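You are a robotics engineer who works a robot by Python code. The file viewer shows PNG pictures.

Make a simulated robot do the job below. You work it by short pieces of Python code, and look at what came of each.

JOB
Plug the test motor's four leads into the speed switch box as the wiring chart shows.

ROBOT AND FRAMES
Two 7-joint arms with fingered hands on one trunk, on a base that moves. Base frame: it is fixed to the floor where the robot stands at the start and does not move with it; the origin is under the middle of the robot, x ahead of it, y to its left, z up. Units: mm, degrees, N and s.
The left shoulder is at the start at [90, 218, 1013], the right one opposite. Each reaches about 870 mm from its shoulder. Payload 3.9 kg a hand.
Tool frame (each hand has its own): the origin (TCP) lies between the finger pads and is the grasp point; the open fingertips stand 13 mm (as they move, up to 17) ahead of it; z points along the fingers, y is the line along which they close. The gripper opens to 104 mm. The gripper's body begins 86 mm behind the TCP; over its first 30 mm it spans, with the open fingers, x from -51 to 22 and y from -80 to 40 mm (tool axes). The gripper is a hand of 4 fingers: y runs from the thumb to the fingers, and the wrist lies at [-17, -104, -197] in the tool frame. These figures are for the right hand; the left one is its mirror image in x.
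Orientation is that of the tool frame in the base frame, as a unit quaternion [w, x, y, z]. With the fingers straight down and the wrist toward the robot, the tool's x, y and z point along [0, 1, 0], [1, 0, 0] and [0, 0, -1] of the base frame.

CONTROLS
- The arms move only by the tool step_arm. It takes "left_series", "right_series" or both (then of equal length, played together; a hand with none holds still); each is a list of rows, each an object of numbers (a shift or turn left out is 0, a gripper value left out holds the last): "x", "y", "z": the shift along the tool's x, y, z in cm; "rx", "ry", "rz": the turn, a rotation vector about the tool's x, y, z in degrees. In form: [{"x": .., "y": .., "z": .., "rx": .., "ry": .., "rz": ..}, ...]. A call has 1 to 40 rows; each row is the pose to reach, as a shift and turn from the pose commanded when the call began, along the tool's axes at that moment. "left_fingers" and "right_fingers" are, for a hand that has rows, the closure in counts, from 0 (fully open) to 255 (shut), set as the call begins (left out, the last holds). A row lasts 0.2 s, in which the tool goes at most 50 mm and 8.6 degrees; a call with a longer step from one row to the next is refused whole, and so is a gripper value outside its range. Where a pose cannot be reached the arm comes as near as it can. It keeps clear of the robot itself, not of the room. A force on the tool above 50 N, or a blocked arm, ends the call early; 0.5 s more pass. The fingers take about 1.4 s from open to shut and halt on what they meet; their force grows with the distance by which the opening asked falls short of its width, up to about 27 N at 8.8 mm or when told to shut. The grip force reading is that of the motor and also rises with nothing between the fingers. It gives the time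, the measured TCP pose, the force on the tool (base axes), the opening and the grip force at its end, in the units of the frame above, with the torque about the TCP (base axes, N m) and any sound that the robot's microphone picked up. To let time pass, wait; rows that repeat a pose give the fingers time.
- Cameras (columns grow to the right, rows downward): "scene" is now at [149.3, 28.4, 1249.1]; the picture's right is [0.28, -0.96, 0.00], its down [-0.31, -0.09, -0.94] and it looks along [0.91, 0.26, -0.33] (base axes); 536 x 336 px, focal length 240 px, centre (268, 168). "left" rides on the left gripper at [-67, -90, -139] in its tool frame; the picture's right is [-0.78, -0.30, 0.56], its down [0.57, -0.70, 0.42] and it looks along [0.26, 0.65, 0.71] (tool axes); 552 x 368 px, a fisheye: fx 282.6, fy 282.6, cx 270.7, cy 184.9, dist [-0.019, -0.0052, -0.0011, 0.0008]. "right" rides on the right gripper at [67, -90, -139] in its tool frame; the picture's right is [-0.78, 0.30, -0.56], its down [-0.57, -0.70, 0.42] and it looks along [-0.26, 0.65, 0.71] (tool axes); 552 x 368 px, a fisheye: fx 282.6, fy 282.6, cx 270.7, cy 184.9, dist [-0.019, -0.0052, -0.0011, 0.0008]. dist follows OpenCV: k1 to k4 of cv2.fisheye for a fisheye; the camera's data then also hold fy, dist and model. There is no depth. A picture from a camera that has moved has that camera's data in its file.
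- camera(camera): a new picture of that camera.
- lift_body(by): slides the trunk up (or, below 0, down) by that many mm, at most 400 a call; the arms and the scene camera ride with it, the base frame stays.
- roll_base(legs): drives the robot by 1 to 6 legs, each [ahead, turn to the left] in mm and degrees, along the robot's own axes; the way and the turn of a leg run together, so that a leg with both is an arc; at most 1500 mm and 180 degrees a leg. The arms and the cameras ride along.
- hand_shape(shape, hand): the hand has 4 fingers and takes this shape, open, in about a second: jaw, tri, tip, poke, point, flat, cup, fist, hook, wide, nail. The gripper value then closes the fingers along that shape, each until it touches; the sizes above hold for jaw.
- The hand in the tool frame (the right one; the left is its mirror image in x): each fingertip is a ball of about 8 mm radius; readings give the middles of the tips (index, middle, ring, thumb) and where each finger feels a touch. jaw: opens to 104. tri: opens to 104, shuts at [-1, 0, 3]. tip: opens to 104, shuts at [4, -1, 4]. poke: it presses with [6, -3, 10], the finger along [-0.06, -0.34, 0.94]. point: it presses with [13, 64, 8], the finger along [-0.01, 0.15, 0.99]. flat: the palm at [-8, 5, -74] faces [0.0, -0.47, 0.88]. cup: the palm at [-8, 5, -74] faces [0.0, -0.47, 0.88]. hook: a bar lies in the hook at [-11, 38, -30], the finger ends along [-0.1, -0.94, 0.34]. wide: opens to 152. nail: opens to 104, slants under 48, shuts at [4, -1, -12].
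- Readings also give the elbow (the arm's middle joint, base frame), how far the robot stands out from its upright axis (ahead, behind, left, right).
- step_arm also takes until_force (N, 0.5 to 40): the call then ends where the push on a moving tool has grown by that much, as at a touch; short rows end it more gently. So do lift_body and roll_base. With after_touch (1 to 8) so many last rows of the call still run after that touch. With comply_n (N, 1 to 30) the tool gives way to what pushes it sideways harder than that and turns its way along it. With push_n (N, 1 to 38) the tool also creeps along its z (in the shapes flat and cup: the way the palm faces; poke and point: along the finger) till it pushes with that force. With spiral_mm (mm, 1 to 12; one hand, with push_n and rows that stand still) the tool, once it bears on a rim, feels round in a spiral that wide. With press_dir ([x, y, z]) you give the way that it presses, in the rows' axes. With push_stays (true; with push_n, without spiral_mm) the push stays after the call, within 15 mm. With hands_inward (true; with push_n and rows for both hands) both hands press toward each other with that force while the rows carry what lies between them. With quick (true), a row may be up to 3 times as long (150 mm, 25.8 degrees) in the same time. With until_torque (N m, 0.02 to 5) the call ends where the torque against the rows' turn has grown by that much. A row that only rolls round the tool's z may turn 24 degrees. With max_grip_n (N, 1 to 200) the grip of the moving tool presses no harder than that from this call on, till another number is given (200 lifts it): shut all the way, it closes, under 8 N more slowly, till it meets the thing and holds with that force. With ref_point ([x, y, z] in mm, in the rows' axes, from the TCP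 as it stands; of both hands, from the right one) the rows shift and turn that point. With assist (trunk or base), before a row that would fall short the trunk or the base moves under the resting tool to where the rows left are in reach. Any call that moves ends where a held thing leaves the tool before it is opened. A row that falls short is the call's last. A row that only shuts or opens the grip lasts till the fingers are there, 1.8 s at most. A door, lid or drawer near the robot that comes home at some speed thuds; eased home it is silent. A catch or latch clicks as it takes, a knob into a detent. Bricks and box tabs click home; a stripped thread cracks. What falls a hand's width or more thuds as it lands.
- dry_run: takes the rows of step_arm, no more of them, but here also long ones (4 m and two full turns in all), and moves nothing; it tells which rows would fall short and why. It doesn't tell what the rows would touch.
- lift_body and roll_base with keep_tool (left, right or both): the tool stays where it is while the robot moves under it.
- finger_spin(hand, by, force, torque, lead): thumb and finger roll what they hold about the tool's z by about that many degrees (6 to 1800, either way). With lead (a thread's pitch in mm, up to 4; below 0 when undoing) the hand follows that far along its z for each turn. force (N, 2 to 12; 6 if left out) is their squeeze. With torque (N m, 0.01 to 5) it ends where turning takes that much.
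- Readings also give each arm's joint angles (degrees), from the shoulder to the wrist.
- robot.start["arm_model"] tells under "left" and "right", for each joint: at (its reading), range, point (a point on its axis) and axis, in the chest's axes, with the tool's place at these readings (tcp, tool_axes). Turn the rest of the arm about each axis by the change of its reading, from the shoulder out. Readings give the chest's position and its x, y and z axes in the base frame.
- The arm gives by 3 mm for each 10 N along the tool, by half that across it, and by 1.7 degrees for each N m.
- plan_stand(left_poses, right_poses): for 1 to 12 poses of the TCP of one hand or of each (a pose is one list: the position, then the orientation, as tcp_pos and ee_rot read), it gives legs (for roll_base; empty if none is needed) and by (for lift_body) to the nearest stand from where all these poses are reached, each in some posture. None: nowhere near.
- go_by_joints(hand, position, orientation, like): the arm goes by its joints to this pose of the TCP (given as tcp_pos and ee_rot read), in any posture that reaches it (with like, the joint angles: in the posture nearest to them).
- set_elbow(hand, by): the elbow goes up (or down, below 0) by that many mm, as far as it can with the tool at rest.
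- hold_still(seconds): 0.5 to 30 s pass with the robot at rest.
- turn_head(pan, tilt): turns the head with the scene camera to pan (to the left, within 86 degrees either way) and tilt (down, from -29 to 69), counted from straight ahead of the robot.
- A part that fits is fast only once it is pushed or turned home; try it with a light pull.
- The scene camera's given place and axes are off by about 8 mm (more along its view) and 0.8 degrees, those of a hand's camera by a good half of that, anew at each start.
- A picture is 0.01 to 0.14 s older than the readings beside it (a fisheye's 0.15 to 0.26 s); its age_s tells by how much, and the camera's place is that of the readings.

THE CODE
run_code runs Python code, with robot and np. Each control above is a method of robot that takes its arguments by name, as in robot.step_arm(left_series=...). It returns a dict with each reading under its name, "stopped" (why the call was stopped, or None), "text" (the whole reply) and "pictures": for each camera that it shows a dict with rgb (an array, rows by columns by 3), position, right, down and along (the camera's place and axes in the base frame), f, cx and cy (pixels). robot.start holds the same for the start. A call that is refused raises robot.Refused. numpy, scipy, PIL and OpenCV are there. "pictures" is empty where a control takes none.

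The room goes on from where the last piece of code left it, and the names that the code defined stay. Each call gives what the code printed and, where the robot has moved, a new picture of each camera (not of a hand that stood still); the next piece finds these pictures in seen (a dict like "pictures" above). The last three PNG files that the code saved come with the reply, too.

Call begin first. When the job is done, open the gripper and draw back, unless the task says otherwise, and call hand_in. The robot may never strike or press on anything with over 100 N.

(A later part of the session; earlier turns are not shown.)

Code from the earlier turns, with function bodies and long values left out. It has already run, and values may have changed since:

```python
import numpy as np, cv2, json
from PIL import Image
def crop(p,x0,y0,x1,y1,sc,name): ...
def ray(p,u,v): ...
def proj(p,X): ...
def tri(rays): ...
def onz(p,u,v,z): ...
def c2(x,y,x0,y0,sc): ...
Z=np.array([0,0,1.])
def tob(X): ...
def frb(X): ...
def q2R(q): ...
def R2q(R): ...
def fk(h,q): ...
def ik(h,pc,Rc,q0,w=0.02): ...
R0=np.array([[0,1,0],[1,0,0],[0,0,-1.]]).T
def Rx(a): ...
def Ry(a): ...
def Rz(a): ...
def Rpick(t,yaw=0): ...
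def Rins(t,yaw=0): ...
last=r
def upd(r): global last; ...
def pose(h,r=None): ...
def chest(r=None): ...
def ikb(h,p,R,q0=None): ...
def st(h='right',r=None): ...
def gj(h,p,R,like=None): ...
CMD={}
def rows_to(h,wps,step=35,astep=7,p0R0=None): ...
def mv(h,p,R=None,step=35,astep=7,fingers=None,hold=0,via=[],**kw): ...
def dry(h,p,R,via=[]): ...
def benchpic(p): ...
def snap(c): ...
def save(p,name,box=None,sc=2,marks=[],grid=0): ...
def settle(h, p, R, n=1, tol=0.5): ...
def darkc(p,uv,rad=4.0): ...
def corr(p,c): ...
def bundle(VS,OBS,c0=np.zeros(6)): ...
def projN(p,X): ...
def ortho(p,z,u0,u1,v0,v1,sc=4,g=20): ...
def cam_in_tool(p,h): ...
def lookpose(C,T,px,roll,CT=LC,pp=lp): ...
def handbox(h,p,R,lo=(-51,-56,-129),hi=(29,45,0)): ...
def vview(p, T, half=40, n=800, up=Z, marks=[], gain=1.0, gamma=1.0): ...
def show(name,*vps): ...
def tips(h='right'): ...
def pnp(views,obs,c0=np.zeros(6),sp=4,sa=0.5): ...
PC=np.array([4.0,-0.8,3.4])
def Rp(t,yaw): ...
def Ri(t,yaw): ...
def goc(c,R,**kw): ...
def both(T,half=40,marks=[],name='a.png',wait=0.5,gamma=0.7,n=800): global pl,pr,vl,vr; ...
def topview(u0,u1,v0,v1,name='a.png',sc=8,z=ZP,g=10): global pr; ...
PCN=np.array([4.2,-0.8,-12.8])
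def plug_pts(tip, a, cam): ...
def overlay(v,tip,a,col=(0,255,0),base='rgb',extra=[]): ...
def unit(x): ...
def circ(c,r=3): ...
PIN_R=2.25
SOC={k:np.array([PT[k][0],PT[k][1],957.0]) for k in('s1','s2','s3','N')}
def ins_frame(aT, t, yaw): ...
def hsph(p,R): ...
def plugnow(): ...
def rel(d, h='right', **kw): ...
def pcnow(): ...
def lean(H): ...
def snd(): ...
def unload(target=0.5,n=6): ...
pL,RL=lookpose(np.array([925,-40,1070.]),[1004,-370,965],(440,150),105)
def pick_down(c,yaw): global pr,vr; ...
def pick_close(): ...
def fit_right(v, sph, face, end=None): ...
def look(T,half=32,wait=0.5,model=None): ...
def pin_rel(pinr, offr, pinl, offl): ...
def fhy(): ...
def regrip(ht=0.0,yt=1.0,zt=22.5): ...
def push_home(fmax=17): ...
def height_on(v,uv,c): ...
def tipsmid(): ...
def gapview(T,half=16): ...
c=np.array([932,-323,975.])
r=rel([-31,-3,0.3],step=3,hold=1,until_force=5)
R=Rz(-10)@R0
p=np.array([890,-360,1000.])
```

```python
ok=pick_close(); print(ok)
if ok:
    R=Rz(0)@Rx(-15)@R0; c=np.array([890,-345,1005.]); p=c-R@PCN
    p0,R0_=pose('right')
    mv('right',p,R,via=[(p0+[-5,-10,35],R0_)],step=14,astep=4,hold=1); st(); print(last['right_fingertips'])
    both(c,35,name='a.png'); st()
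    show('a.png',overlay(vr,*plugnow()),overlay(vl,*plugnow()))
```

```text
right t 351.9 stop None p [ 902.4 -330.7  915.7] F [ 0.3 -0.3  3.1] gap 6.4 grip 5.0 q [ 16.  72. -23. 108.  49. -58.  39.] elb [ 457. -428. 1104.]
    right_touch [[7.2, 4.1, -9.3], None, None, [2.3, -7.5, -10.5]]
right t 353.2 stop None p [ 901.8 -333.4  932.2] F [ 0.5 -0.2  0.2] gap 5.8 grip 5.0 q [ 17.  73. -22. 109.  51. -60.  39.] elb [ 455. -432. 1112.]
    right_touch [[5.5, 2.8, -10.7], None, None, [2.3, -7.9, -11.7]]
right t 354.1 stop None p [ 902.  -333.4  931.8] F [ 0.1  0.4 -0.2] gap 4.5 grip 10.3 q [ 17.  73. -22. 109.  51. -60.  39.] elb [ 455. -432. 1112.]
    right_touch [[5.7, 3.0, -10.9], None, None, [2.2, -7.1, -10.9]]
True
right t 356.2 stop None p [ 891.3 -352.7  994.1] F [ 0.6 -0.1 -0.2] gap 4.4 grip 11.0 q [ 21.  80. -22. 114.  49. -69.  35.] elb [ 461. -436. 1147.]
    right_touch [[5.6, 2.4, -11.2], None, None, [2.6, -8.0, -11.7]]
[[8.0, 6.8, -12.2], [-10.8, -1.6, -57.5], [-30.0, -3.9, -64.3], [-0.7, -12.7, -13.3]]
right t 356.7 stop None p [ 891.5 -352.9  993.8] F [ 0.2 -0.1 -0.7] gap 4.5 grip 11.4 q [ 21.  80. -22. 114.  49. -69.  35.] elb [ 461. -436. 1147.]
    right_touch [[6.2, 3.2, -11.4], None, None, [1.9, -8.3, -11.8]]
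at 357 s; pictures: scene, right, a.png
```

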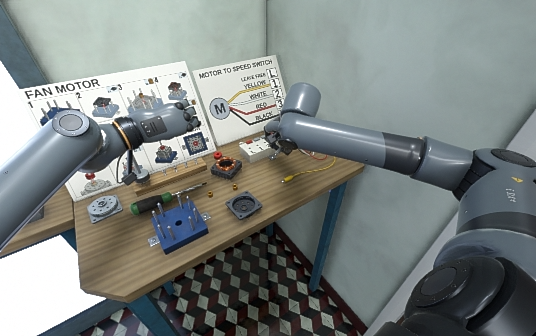

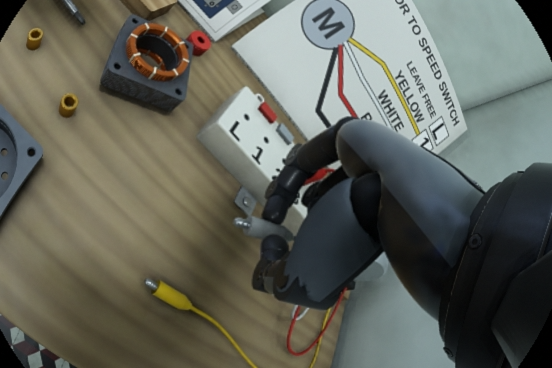

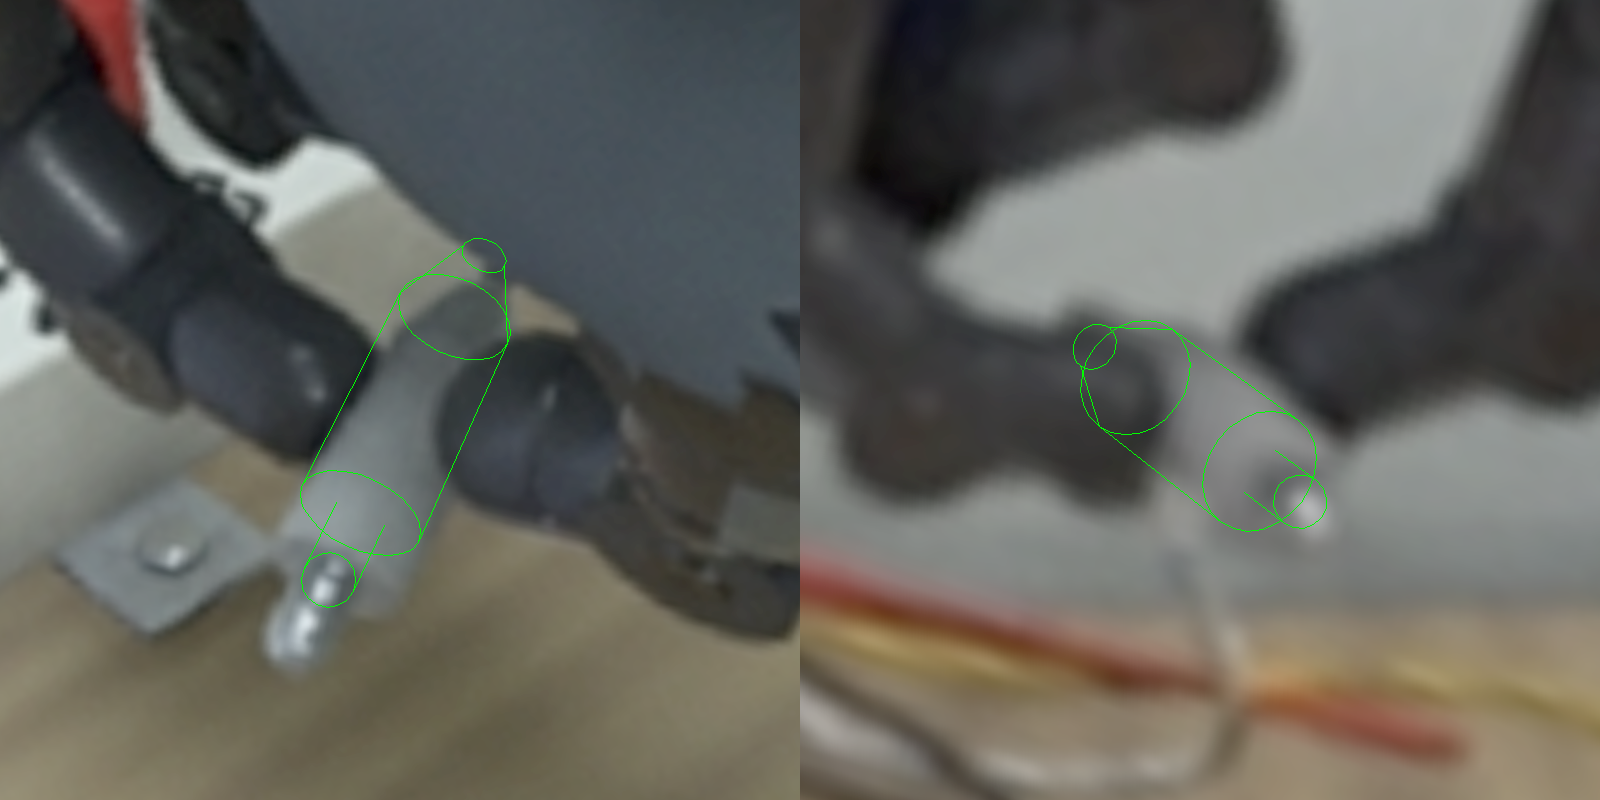

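```python
sphT,aT=fit_right(vr,(294,642),(335,577),(478,300)); tipT=sphT+aT*PIN_R
YAW=16; TT=34
RI,a1T,y1T=ins_frame(aT,TT,YAW); hdir=Rz(YAW)@np.array([0,1.,0]); ydir=np.cross(hdir,Z)
K='s2'; H=SOC[K].copy()
pN=H-RI@sphT
print([ (c-H).round().astype(int).tolist() for c,r_ in hsph(pN,RI)])
mv('right',pN+hdir*25+[-45,0,50],RI,step=15,astep=5); st()
mv('right',pN+[0,0,18],RI,via=[(pN+hdir*15+[0,0,28],RI)],step=12,hold=2); settle('right',pN+[0,0,18],RI,1); st()
mv('left',pL+[0,25,5],RL,hold=1)
look(H+[0,0,18],36)
```

```text
sph [ 27.8 -11.3 -11.7] a [0.93, -0.36, -0.03] L 25.4 res [ 0.3  0.5 -0.6 -0.6 -0.4 -0.3  0.3  0.9 -0.5  0.2 -0.4]
[[15, -10, 22], [31, -3, 28], [41, 15, 41], [20, 49, 61], [-8, -15, 22], [-31, -12, 18], [-47, 19, 30], [-41, 62, 59], [26, 0, 56], [19, -11, 73], [-12, -10, 63], [5, 20, 99], [-54, 41, 99], [-96, 120, 13], [-141, 118, 106]]
right t 358.8 stop None p [ 960.1 -369.9 1025.2] F [ 0.3  0.  -0.5] gap 4.5 grip 11.0 q [ 34.  68. -46. 104.  -6. -76.  40.] elb [ 514. -407. 1107.]
    right_touch [[6.4, 3.2, -10.8], None, None, [1.9, -7.6, -11.8]]
right t 361.6 stop None p [1010.7 -393.6  995.7] F [ 1.2 -0.2 -0.6] gap 4.5 grip 10.9 q [ 39.  61. -50.  88.  -8. -67.  41.] elb [ 541. -385. 1091.]
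    right_touch [[5.4, 3.3, -10.3], None, None, [3.8, -8.4, -11.5]]
at 363 s; pictures: scene, right, left, a.png
```

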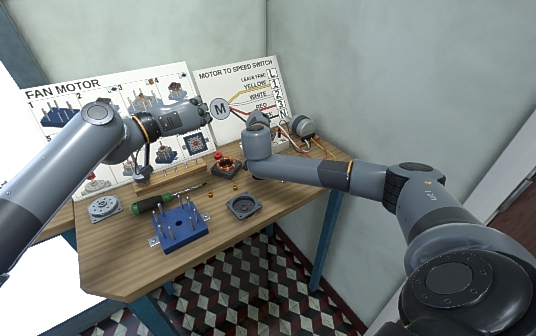

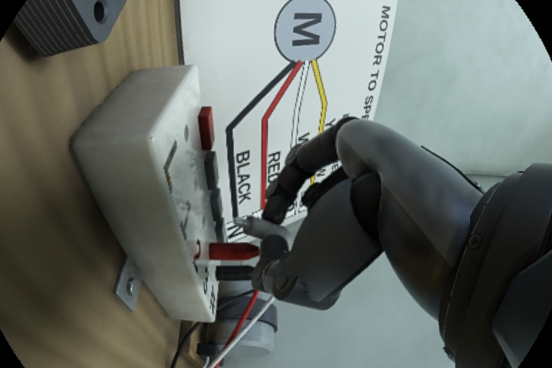

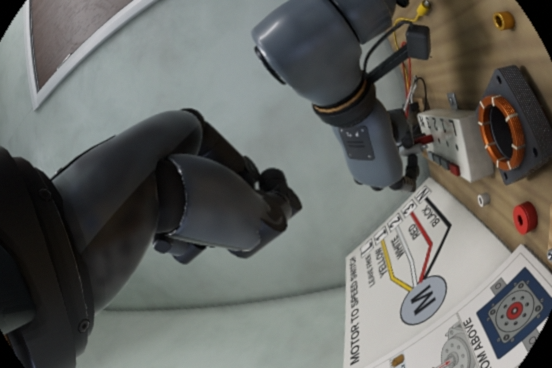

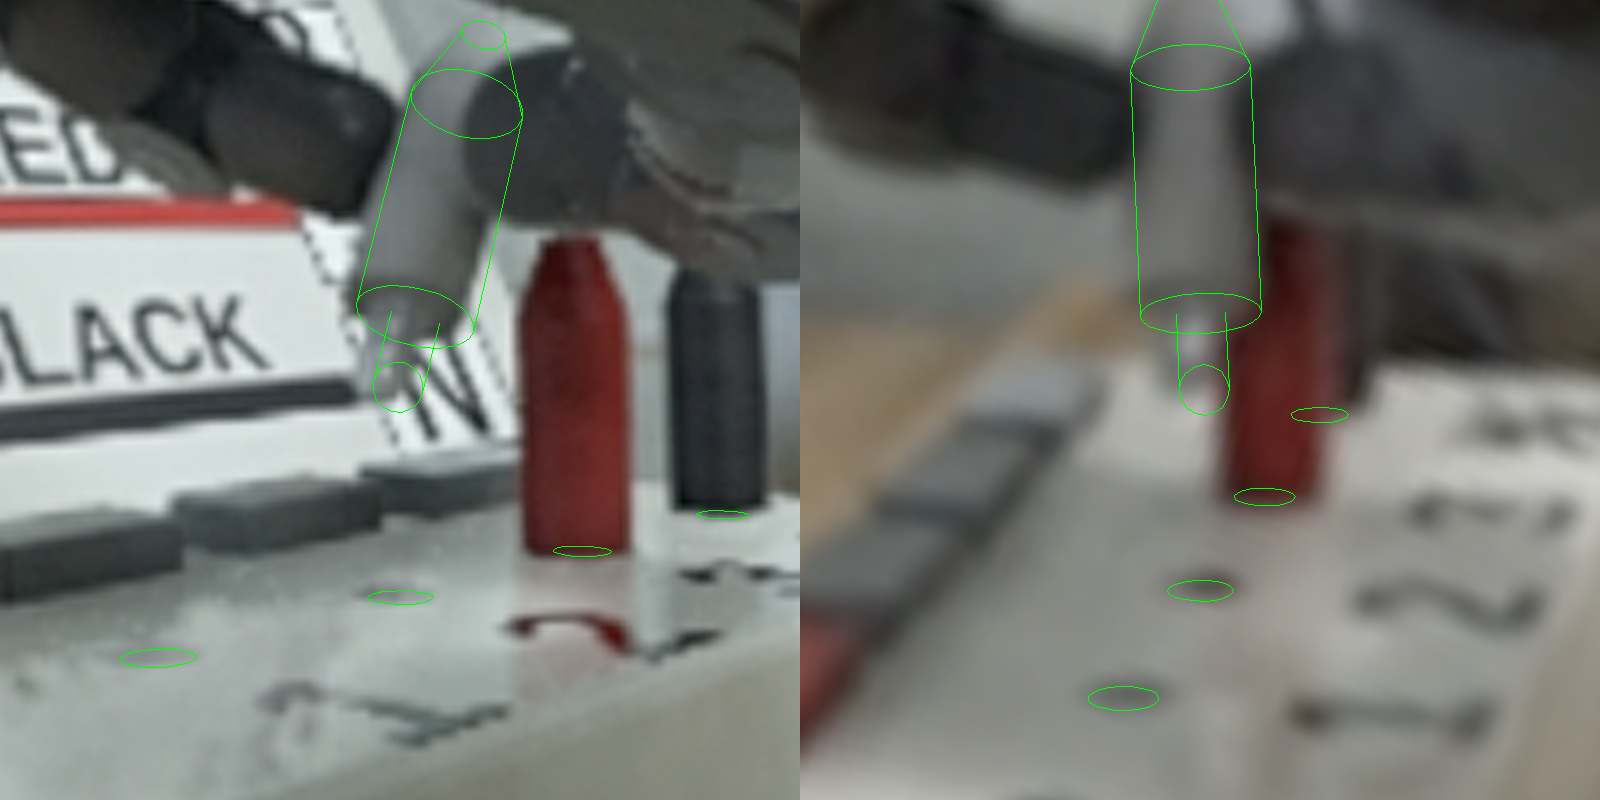

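```python
d=pin_rel((378,380),(-7,-2),(387,378),(8,-5))
sphT=pose('right')[1].T@(H+d-pose('right')[0]); tipT=sphT+aT*PIN_R
rel(-d-hdir*0.5+[0,0,6.5],step=6,hold=2,until_force=3); st()
look(H+[0,0,12],25)
```

```text
pin rel. to mouth: h 0.1 y 1.5 z 19.6 model [-0.6  1.  19.3] pure [ 2.  -0.3 19.5]
right t 364.2 stop None p [1010.5 -393.   980.4] F [ 0.4 -0.2  0.2] gap 3.7 grip 11.0 q [ 38.  60. -50.  87. -10. -66.  42.] elb [ 543. -383. 1087.]
    right_touch [[6.6, 2.3, -9.2], None, None, [1.7, -8.0, -11.5]]
at 365 s; pictures: scene, right, a.png
```

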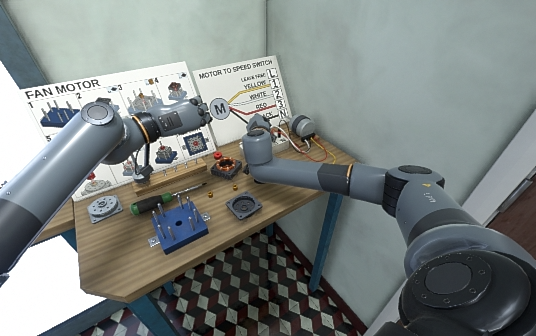

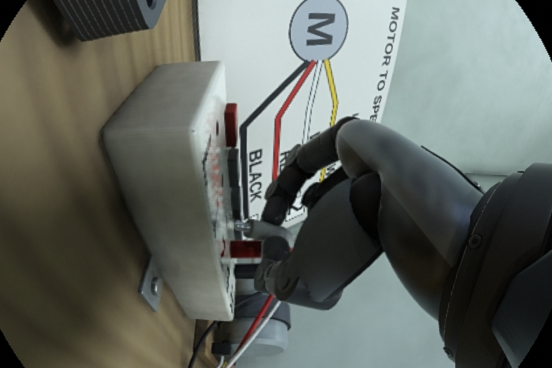

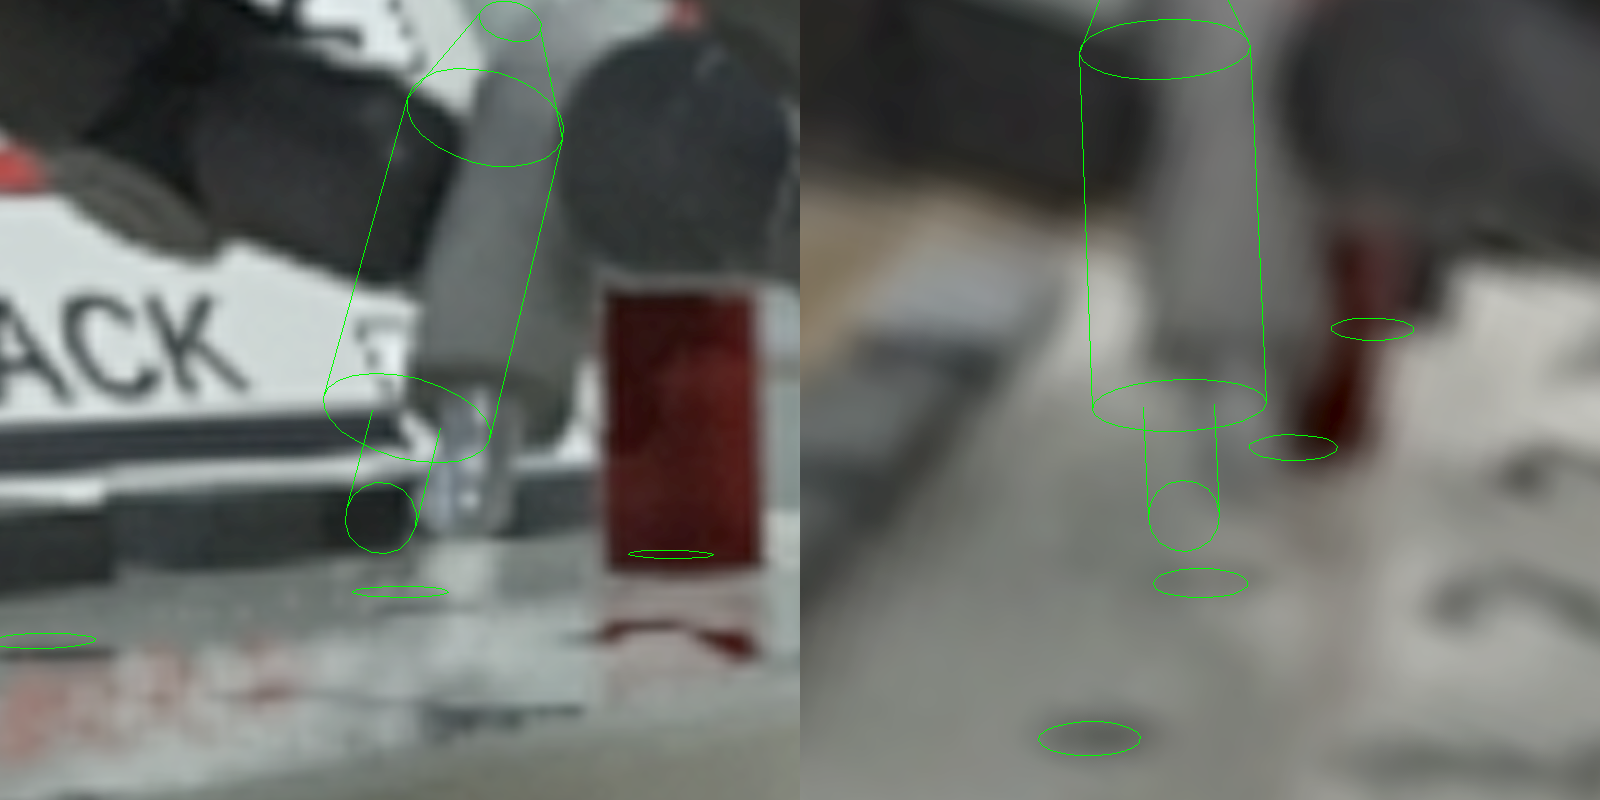

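```python
p,R=pose('right')
s2_,a2_=fit_right(vr,(468,505),(492,412)); sphT=s2_; aT=a2_; tipT=sphT+aT*PIN_R
d=pin_rel((468,505),(13,12),(440,490),(10,-5)); print(R@aT@hdir,R@aT@ydir)
sphT=R.T@(H+d-p); tipT=sphT+aT*PIN_R
rel(-ydir*(d@ydir)-hdir*(d@hdir+0.7),step=2,hold=2); st()
look(H+[0,0,14],28)
```

```text
sph [ 24.2 -13.7  -9.3] a [0.89, -0.45, 0.0] L 23.1 res [ 0.9  0.7 -1.6 -0.8  0.7  1.4 -0.7 -1.1  0. ]
pin rel. to mouth: h -2.2 y -2.6 z 5.8 model [-3.6 -2.8  5.2] pure [-1.5 -3.2  5.5]
0.5257485080247587 -0.10587371686883588
right t 365.6 stop None p [1011.3 -393.8  981. ] F [ 0.1  0.  -0.1] gap 3.4 grip 11.4 q [ 38.  60. -50.  86. -10. -66.  42.] elb [ 548. -384. 1090.]
    right_touch [[6.2, 2.0, -9.7], None, None, [1.6, -8.0, -11.5]]
at 366 s; pictures: scene, a.png
```

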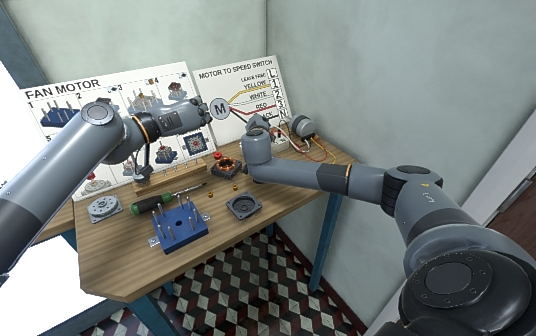

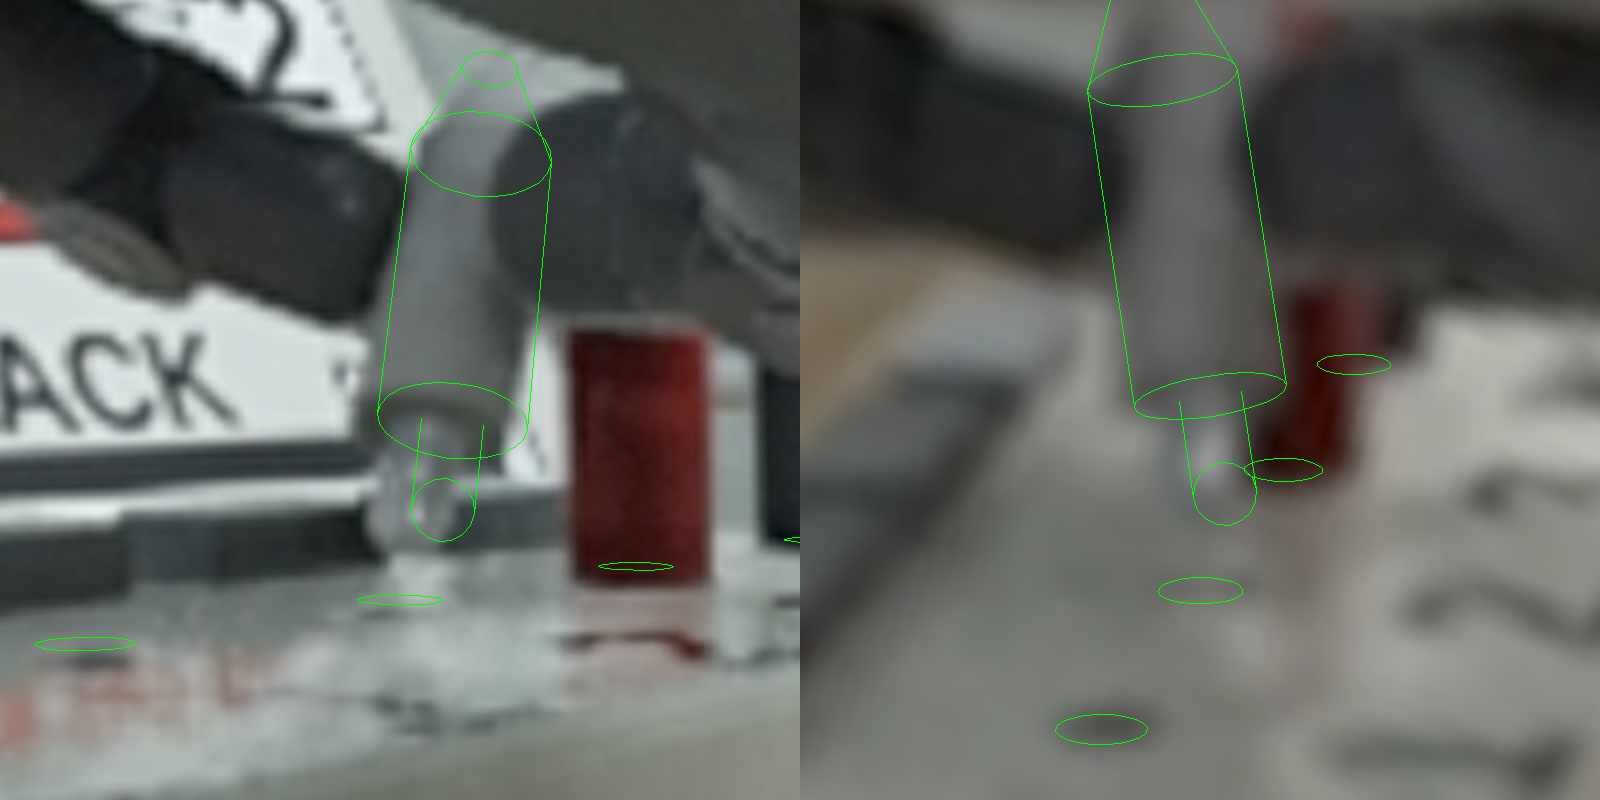

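```python
rel([0,0,-9],step=0.8,hold=0,until_force=1.8); st(); lean(H)
look(H+[0,0,14],28,wait=0,model=(H-Z*2.5,-Z)); Image.open('a.png').save('b.png')
rel(hdir*5+ydir*0.5+[0,0,1.0],step=1.2,hold=2,until_force=5); st(); lean(H); f=fhy()
look(H+[0,0,14],28,wait=0,model=(H-Z*2.5,-Z))
```

```text
STOPPED stopped in row 12 (right hand): the force on the tool changed by as much as was asked; the commanded pose now lies on the row's line, as far along as the tool got
right t 369.2 stop stopped in row 12 (right hand): the force on the tool changed by as much as was asked; the commanded pose now lies on the row's line, as far along as the tool got p [1010.8 -392.6  975.2] F [-0.6  0.6 -0.1] gap 5.2 grip 10.9 q [ 38.  60. -50.  86. -10. -66.  42.] elb [ 544. -379. 1088.]
    right_touch [[5.9, 2.1, -9.9], None, None, [2.6, -10.2, -12.2]]
pinch rel. to mouth: h -11.6 y -1.8 z 19.5  L 22.7 tilt 30.8
right t 371.0 stop None p [1010.3 -387.5  976.4] F [-0.5 -2.2  2.3] gap 5.2 grip 11.2 q [ 38.  59. -50.  86. -11. -66.  42.] elb [ 549. -382. 1085.]
    right_touch [[5.3, 2.2, -9.7], None, None, [2.2, -8.0, -12.2]]
pinch rel. to mouth: h -7.1 y -0.0 z 21.4  L 22.5 tilt 18.5
   F h -2.0 y -1.1 z 2.3
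at 371 s; pictures: scene, right, b.png, a.png
```

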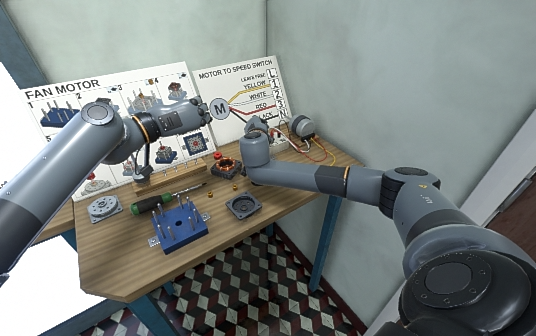

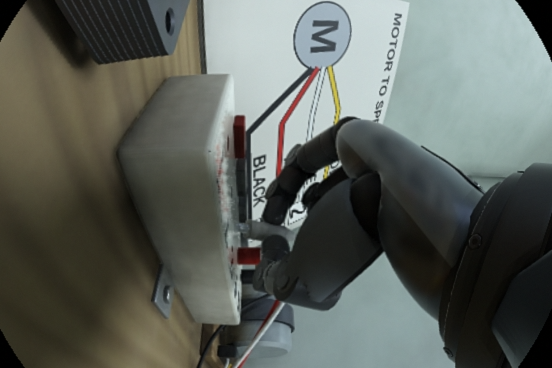

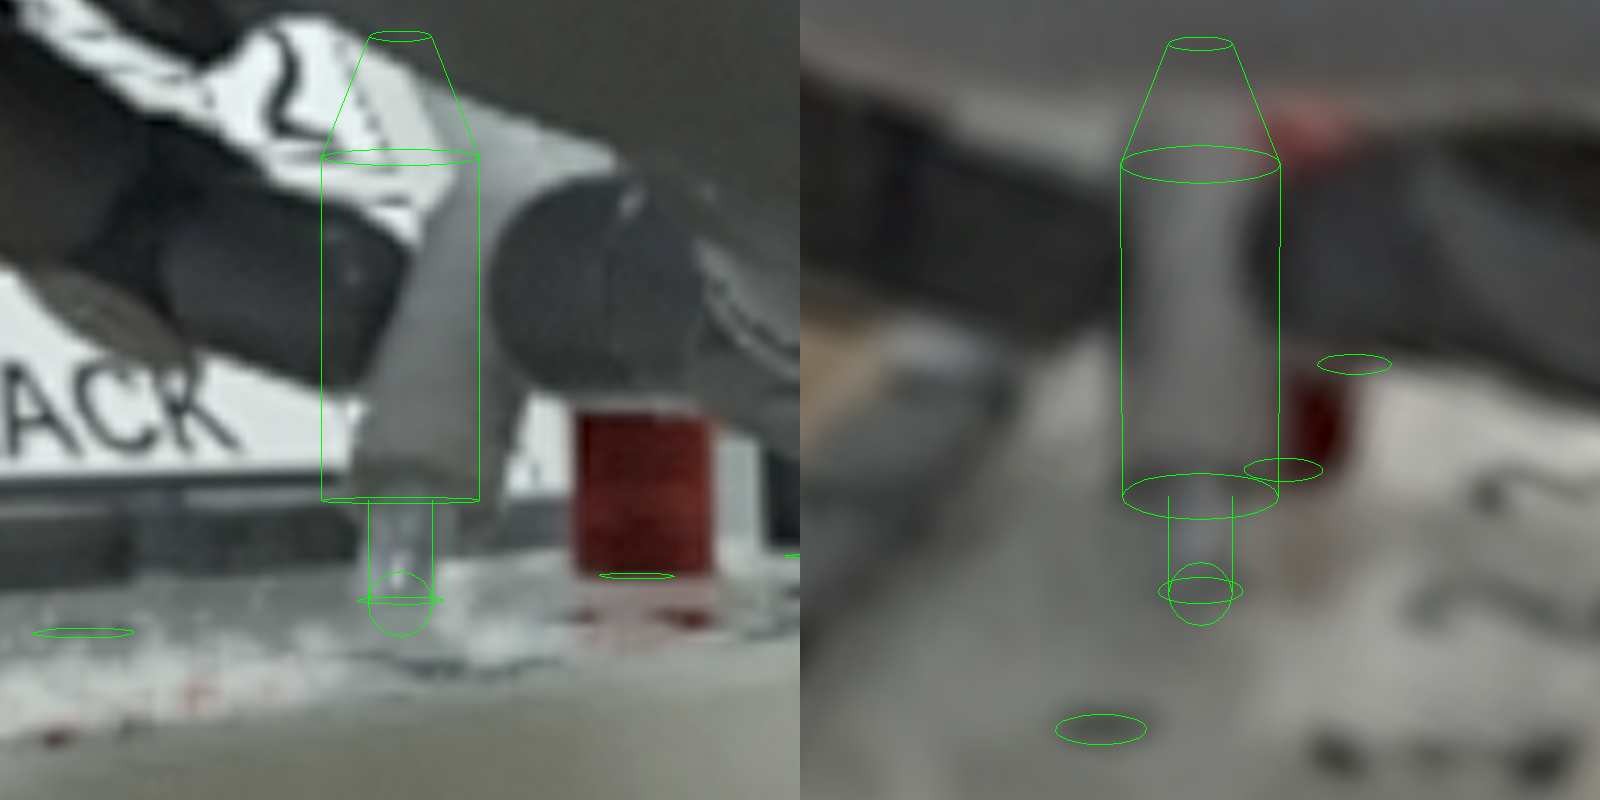

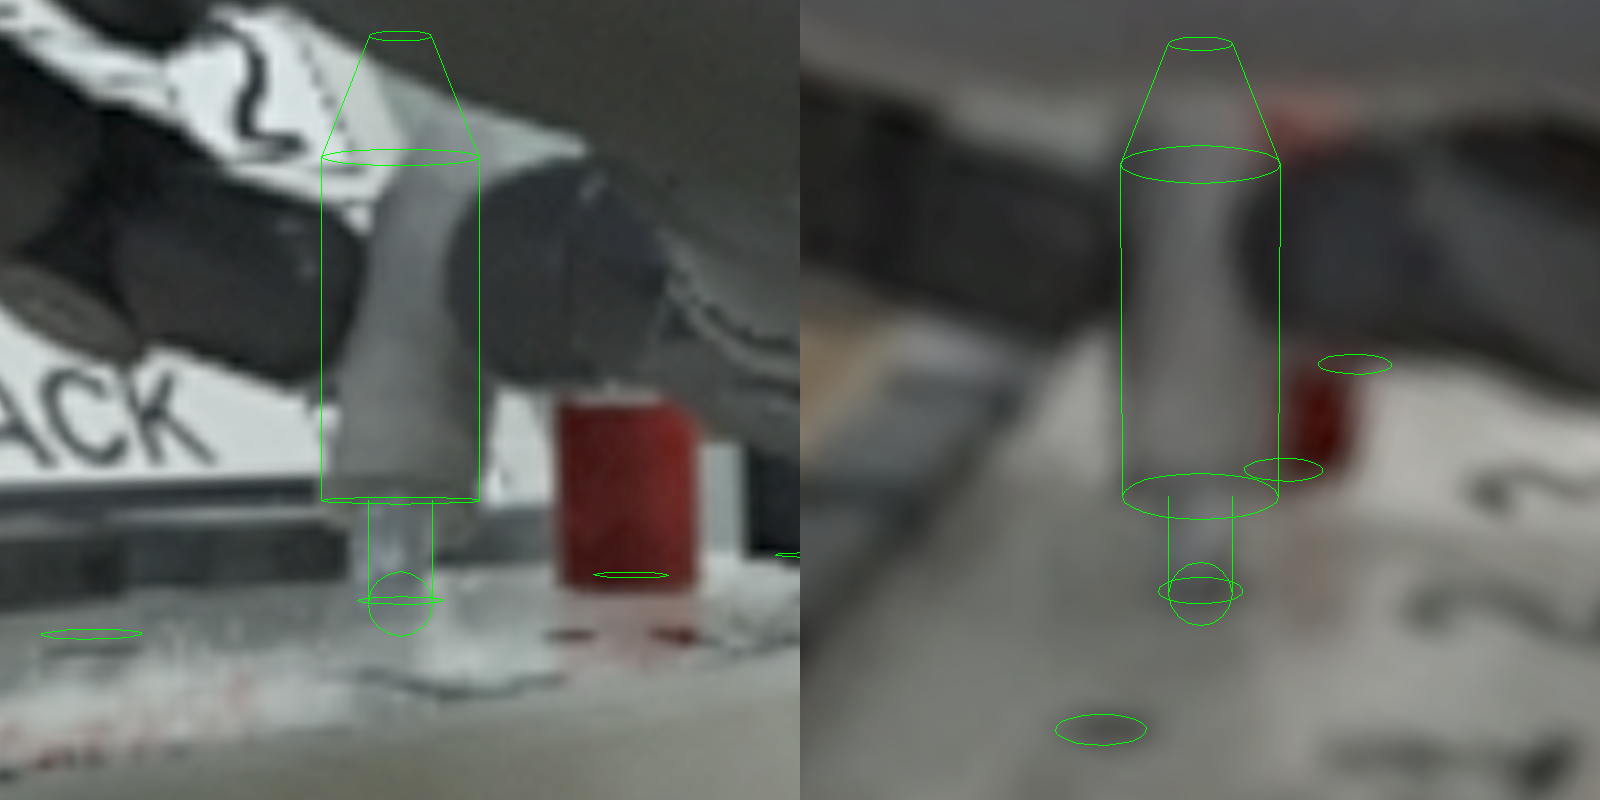

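```python
rel(hdir*4.5+[0,0,0.7],step=1.2,hold=2,until_force=4); st(); lean(H); f=fhy()
d=pcnow()-H
if f@hdir<-1.0:
    rel(hdir*np.clip(0.8-d@hdir,0,5)+ydir*np.clip(-0.7-d@ydir,-1,1)*0.7+[0,0,-0.5],step=1.2,hold=2,until_force=4); st(); lean(H); fhy()
look(H+[0,0,14],28,wait=0,model=(H-Z*2.5,-Z))
```

```text
right t 372.3 stop None p [1008.7 -383.6  978.4] F [-0.3 -2.7  2.8] gap 5.1 grip 10.9 q [ 38.  59. -50.  87. -11. -67.  42.] elb [ 544. -379. 1086.]
    right_touch [[5.3, 1.5, -9.4], None, None, [1.8, -7.8, -9.5]]
pinch rel. to mouth: h -4.2 y -0.7 z 22.6  L 23.0 tilt 10.6
   F h -2.5 y -1.1 z 2.8
right t 373.9 stop None p [1006.6 -379.   978.7] F [-0.5 -3.4  3.8] gap 4.6 grip 10.9 q [ 38.  59. -50.  87. -11. -68.  42.] elb [ 545. -379. 1082.]
    right_touch [[5.0, 3.0, -10.1], None, None, [3.6, -9.1, -8.3]]
pinch rel. to mouth: h 0.9 y -1.1 z 22.2  L 22.3 tilt -2.2
   F h -3.2 y -1.4 z 3.8
at 374 s; pictures: scene, right, a.png
```

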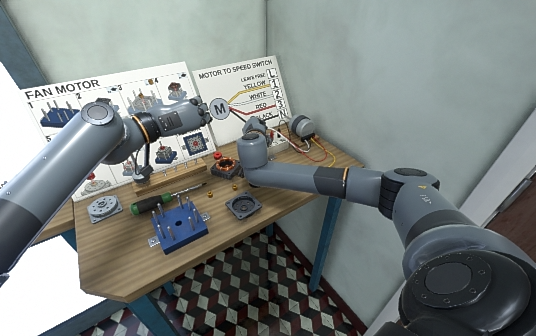

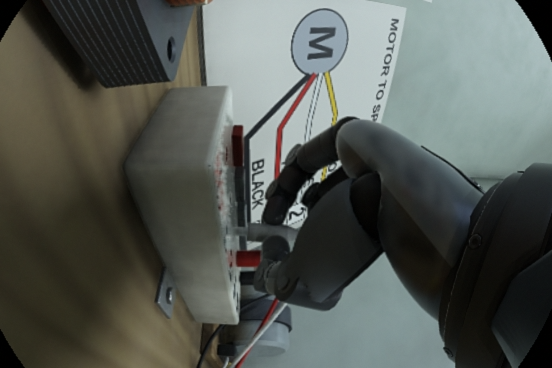

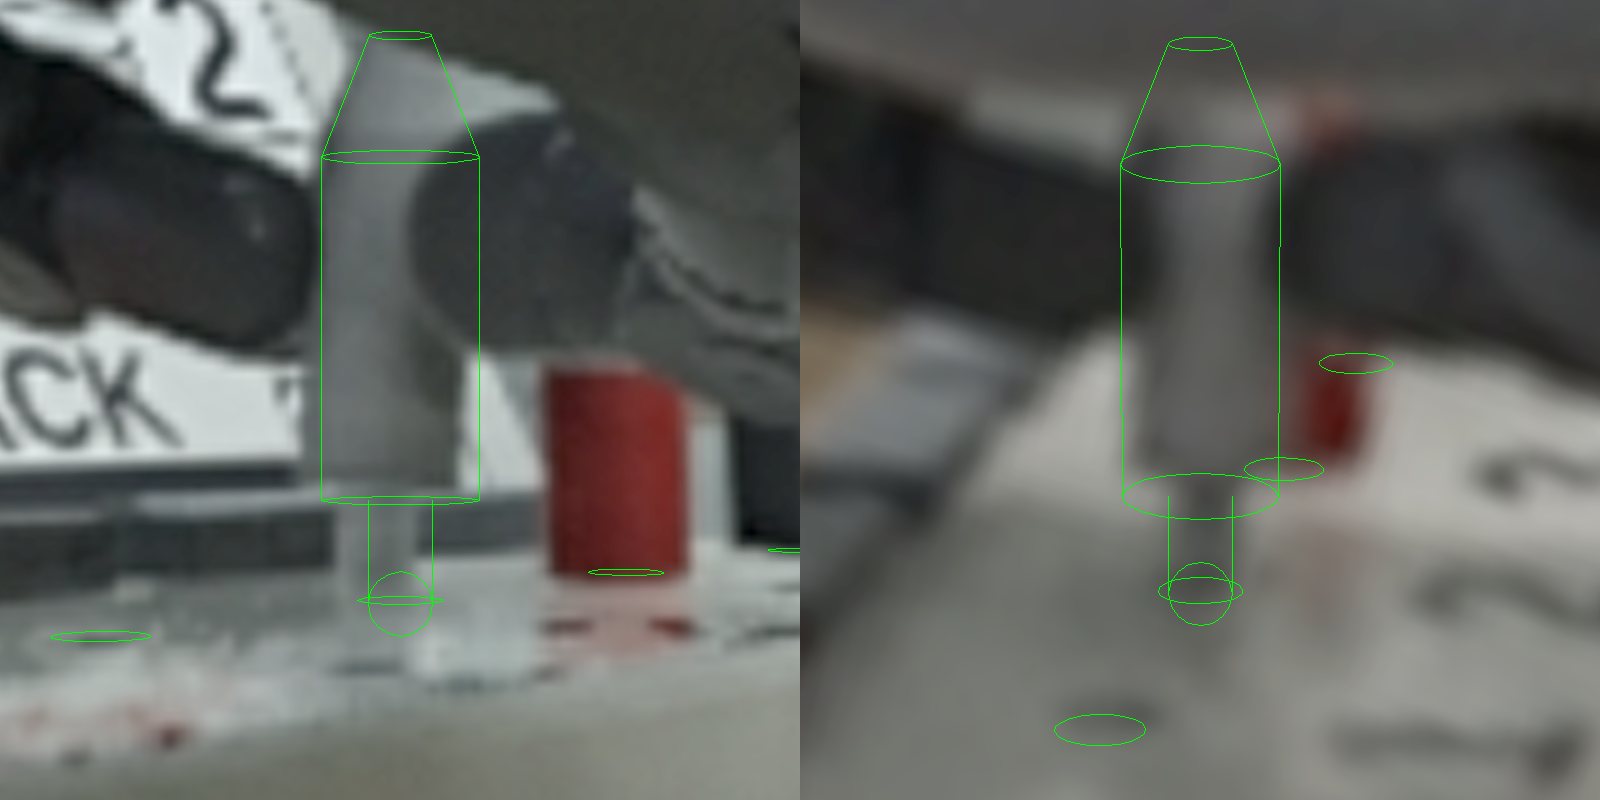

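```python
rel(-hdir*1.2-ydir*0.4+[0,0,-4],step=1.0,hold=2); st(); lean(H); f=fhy(); snd()
for i in range(2):
    if f[2]>8.3: break
    rel(hdir*np.clip((f@hdir+1)*0.4,-1,0.5)+ydir*np.clip(f@ydir*0.4,-.6,.6)+[0,0,-min(4,9.5-f[2])],step=1.0,hold=2); st(); lean(H); f=fhy(); snd()
look(H+[0,0,14],28,wait=0.5,model=(H-Z*5.5,-Z))
```

```text
right t 375.4 stop None p [1008.2 -379.9  974.7] F [-1.1 -2.   4.7] gap 5.1 grip 10.8 q [ 38.  59. -50.  87. -11. -68.  42.] elb [ 546. -381. 1082.]
    right_touch [[3.5, 2.3, -9.5], None, None, [3.1, -9.0, -7.9]]
pinch rel. to mouth: h -1.3 y -0.5 z 18.7  L 18.7 tilt 4.0
   F h -1.6 y -1.6 z 4.7
right t 376.9 stop None p [1006.7 -379.1  973.7] F [-1.2 -1.8  8.6] gap 5.2 grip 10.7 q [ 37.  59. -50.  87. -12. -68.  43.] elb [ 544. -379. 1077.]
    right_touch [[5.2, 1.8, -9.1], None, None, [2.8, -9.3, -7.7]]
pinch rel. to mouth: h 0.1 y -1.8 z 16.8  L 16.9 tilt -0.3
   F h -1.4 y -1.7 z 8.6
at 377 s; pictures: scene, right, a.png
```

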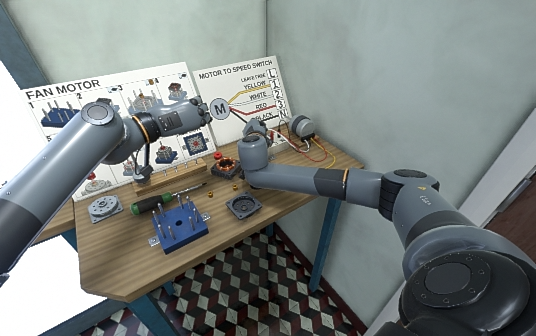

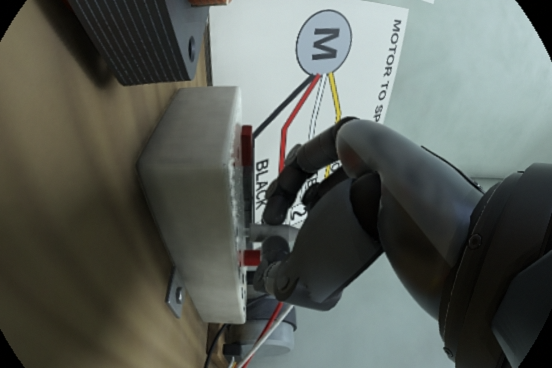

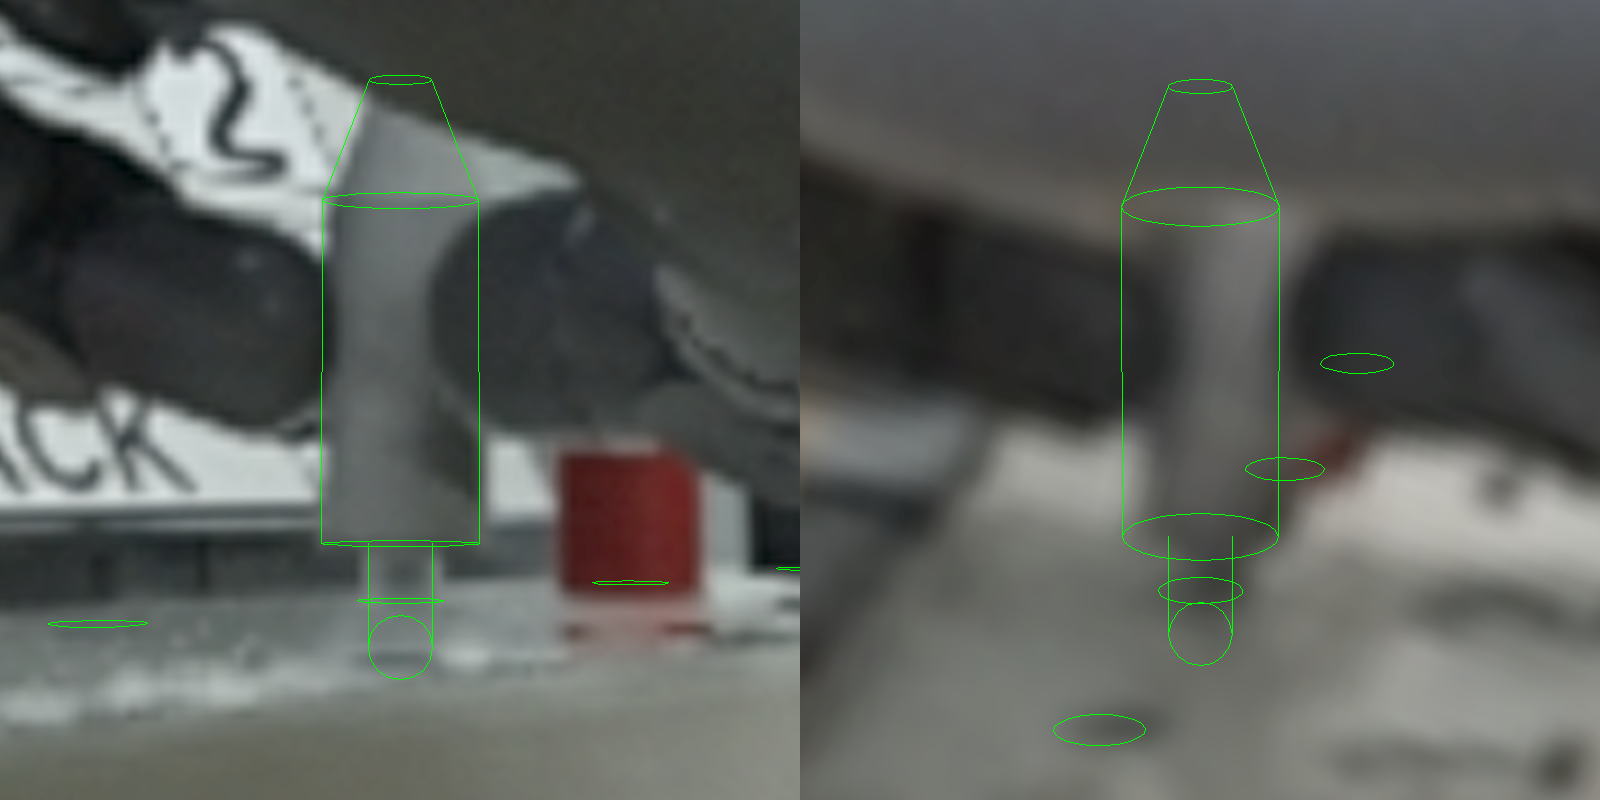

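```python
rel(ydir*0.7+[0,0,-1.5],step=1.0,hold=2); st(); fhy(); snd()
unload(1.5); fhy()
upd(robot.step_arm(right_series=[{}]*5,right_fingers=207)); st()
rel([0,0,5],step=4,hold=2); st()
both(H+[0,0,15],32,name='a.png',wait=0.5,marks=list(tips()[[0,3]])+[H+[0,0,22]]); st(); t=tips()[[0,3]]-H; print(t@hdir,t@ydir,t[:,2])
```

```text
right t 378.3 stop None p [1007.4 -379.4  972.1] F [-1.7 -1.4  9.4] gap 5.2 grip 11.1 q [ 38.  58. -50.  86. -12. -67.  43.] elb [ 545. -379. 1082.]
    right_touch [[5.2, 2.2, -10.4], None, None, [2.6, -8.8, -7.6]]
   F h -0.8 y -2.0 z 9.4
right t 379.4 stop None p [1007.2 -379.5  973.8] F [-2.4 -0.7  0.6] gap 5.1 grip 10.6 q [ 37.  59. -50.  87. -11. -68.  42.] elb [ 544. -376. 1078.]
    right_touch [[4.6, 2.5, -10.0], None, None, [4.1, -9.2, -7.4]]
   F h -0.0 y -2.5 z 0.6
right t 381.4 stop None p [1008.4 -381.   973.1] F [-0.6 -0.1  0.2] gap 20.9 grip 0.1 q [ 38.  59. -50.  87. -11. -68.  42.] elb [ 544. -376. 1078.]
right t 382.3 stop None p [1007.8 -380.8  978. ] F [-0.1 -0.2 -0.8] gap 20.9 grip 0.1 q [ 38.  59. -50.  88. -11. -68.  42.] elb [ 545. -379. 1082.]
right t 382.8 stop None p [1007.8 -380.8  978.1] F [-0.3  0.1 -0. ] gap 20.9 grip 0.1 q [ 38.  59. -50.  88. -11. -68.  42.] elb [ 545. -379. 1082.]
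[0.1 4. ] [ 19.2 -16.9] [25.3 22.1]
at 383 s; pictures: scene, right, a.png
```

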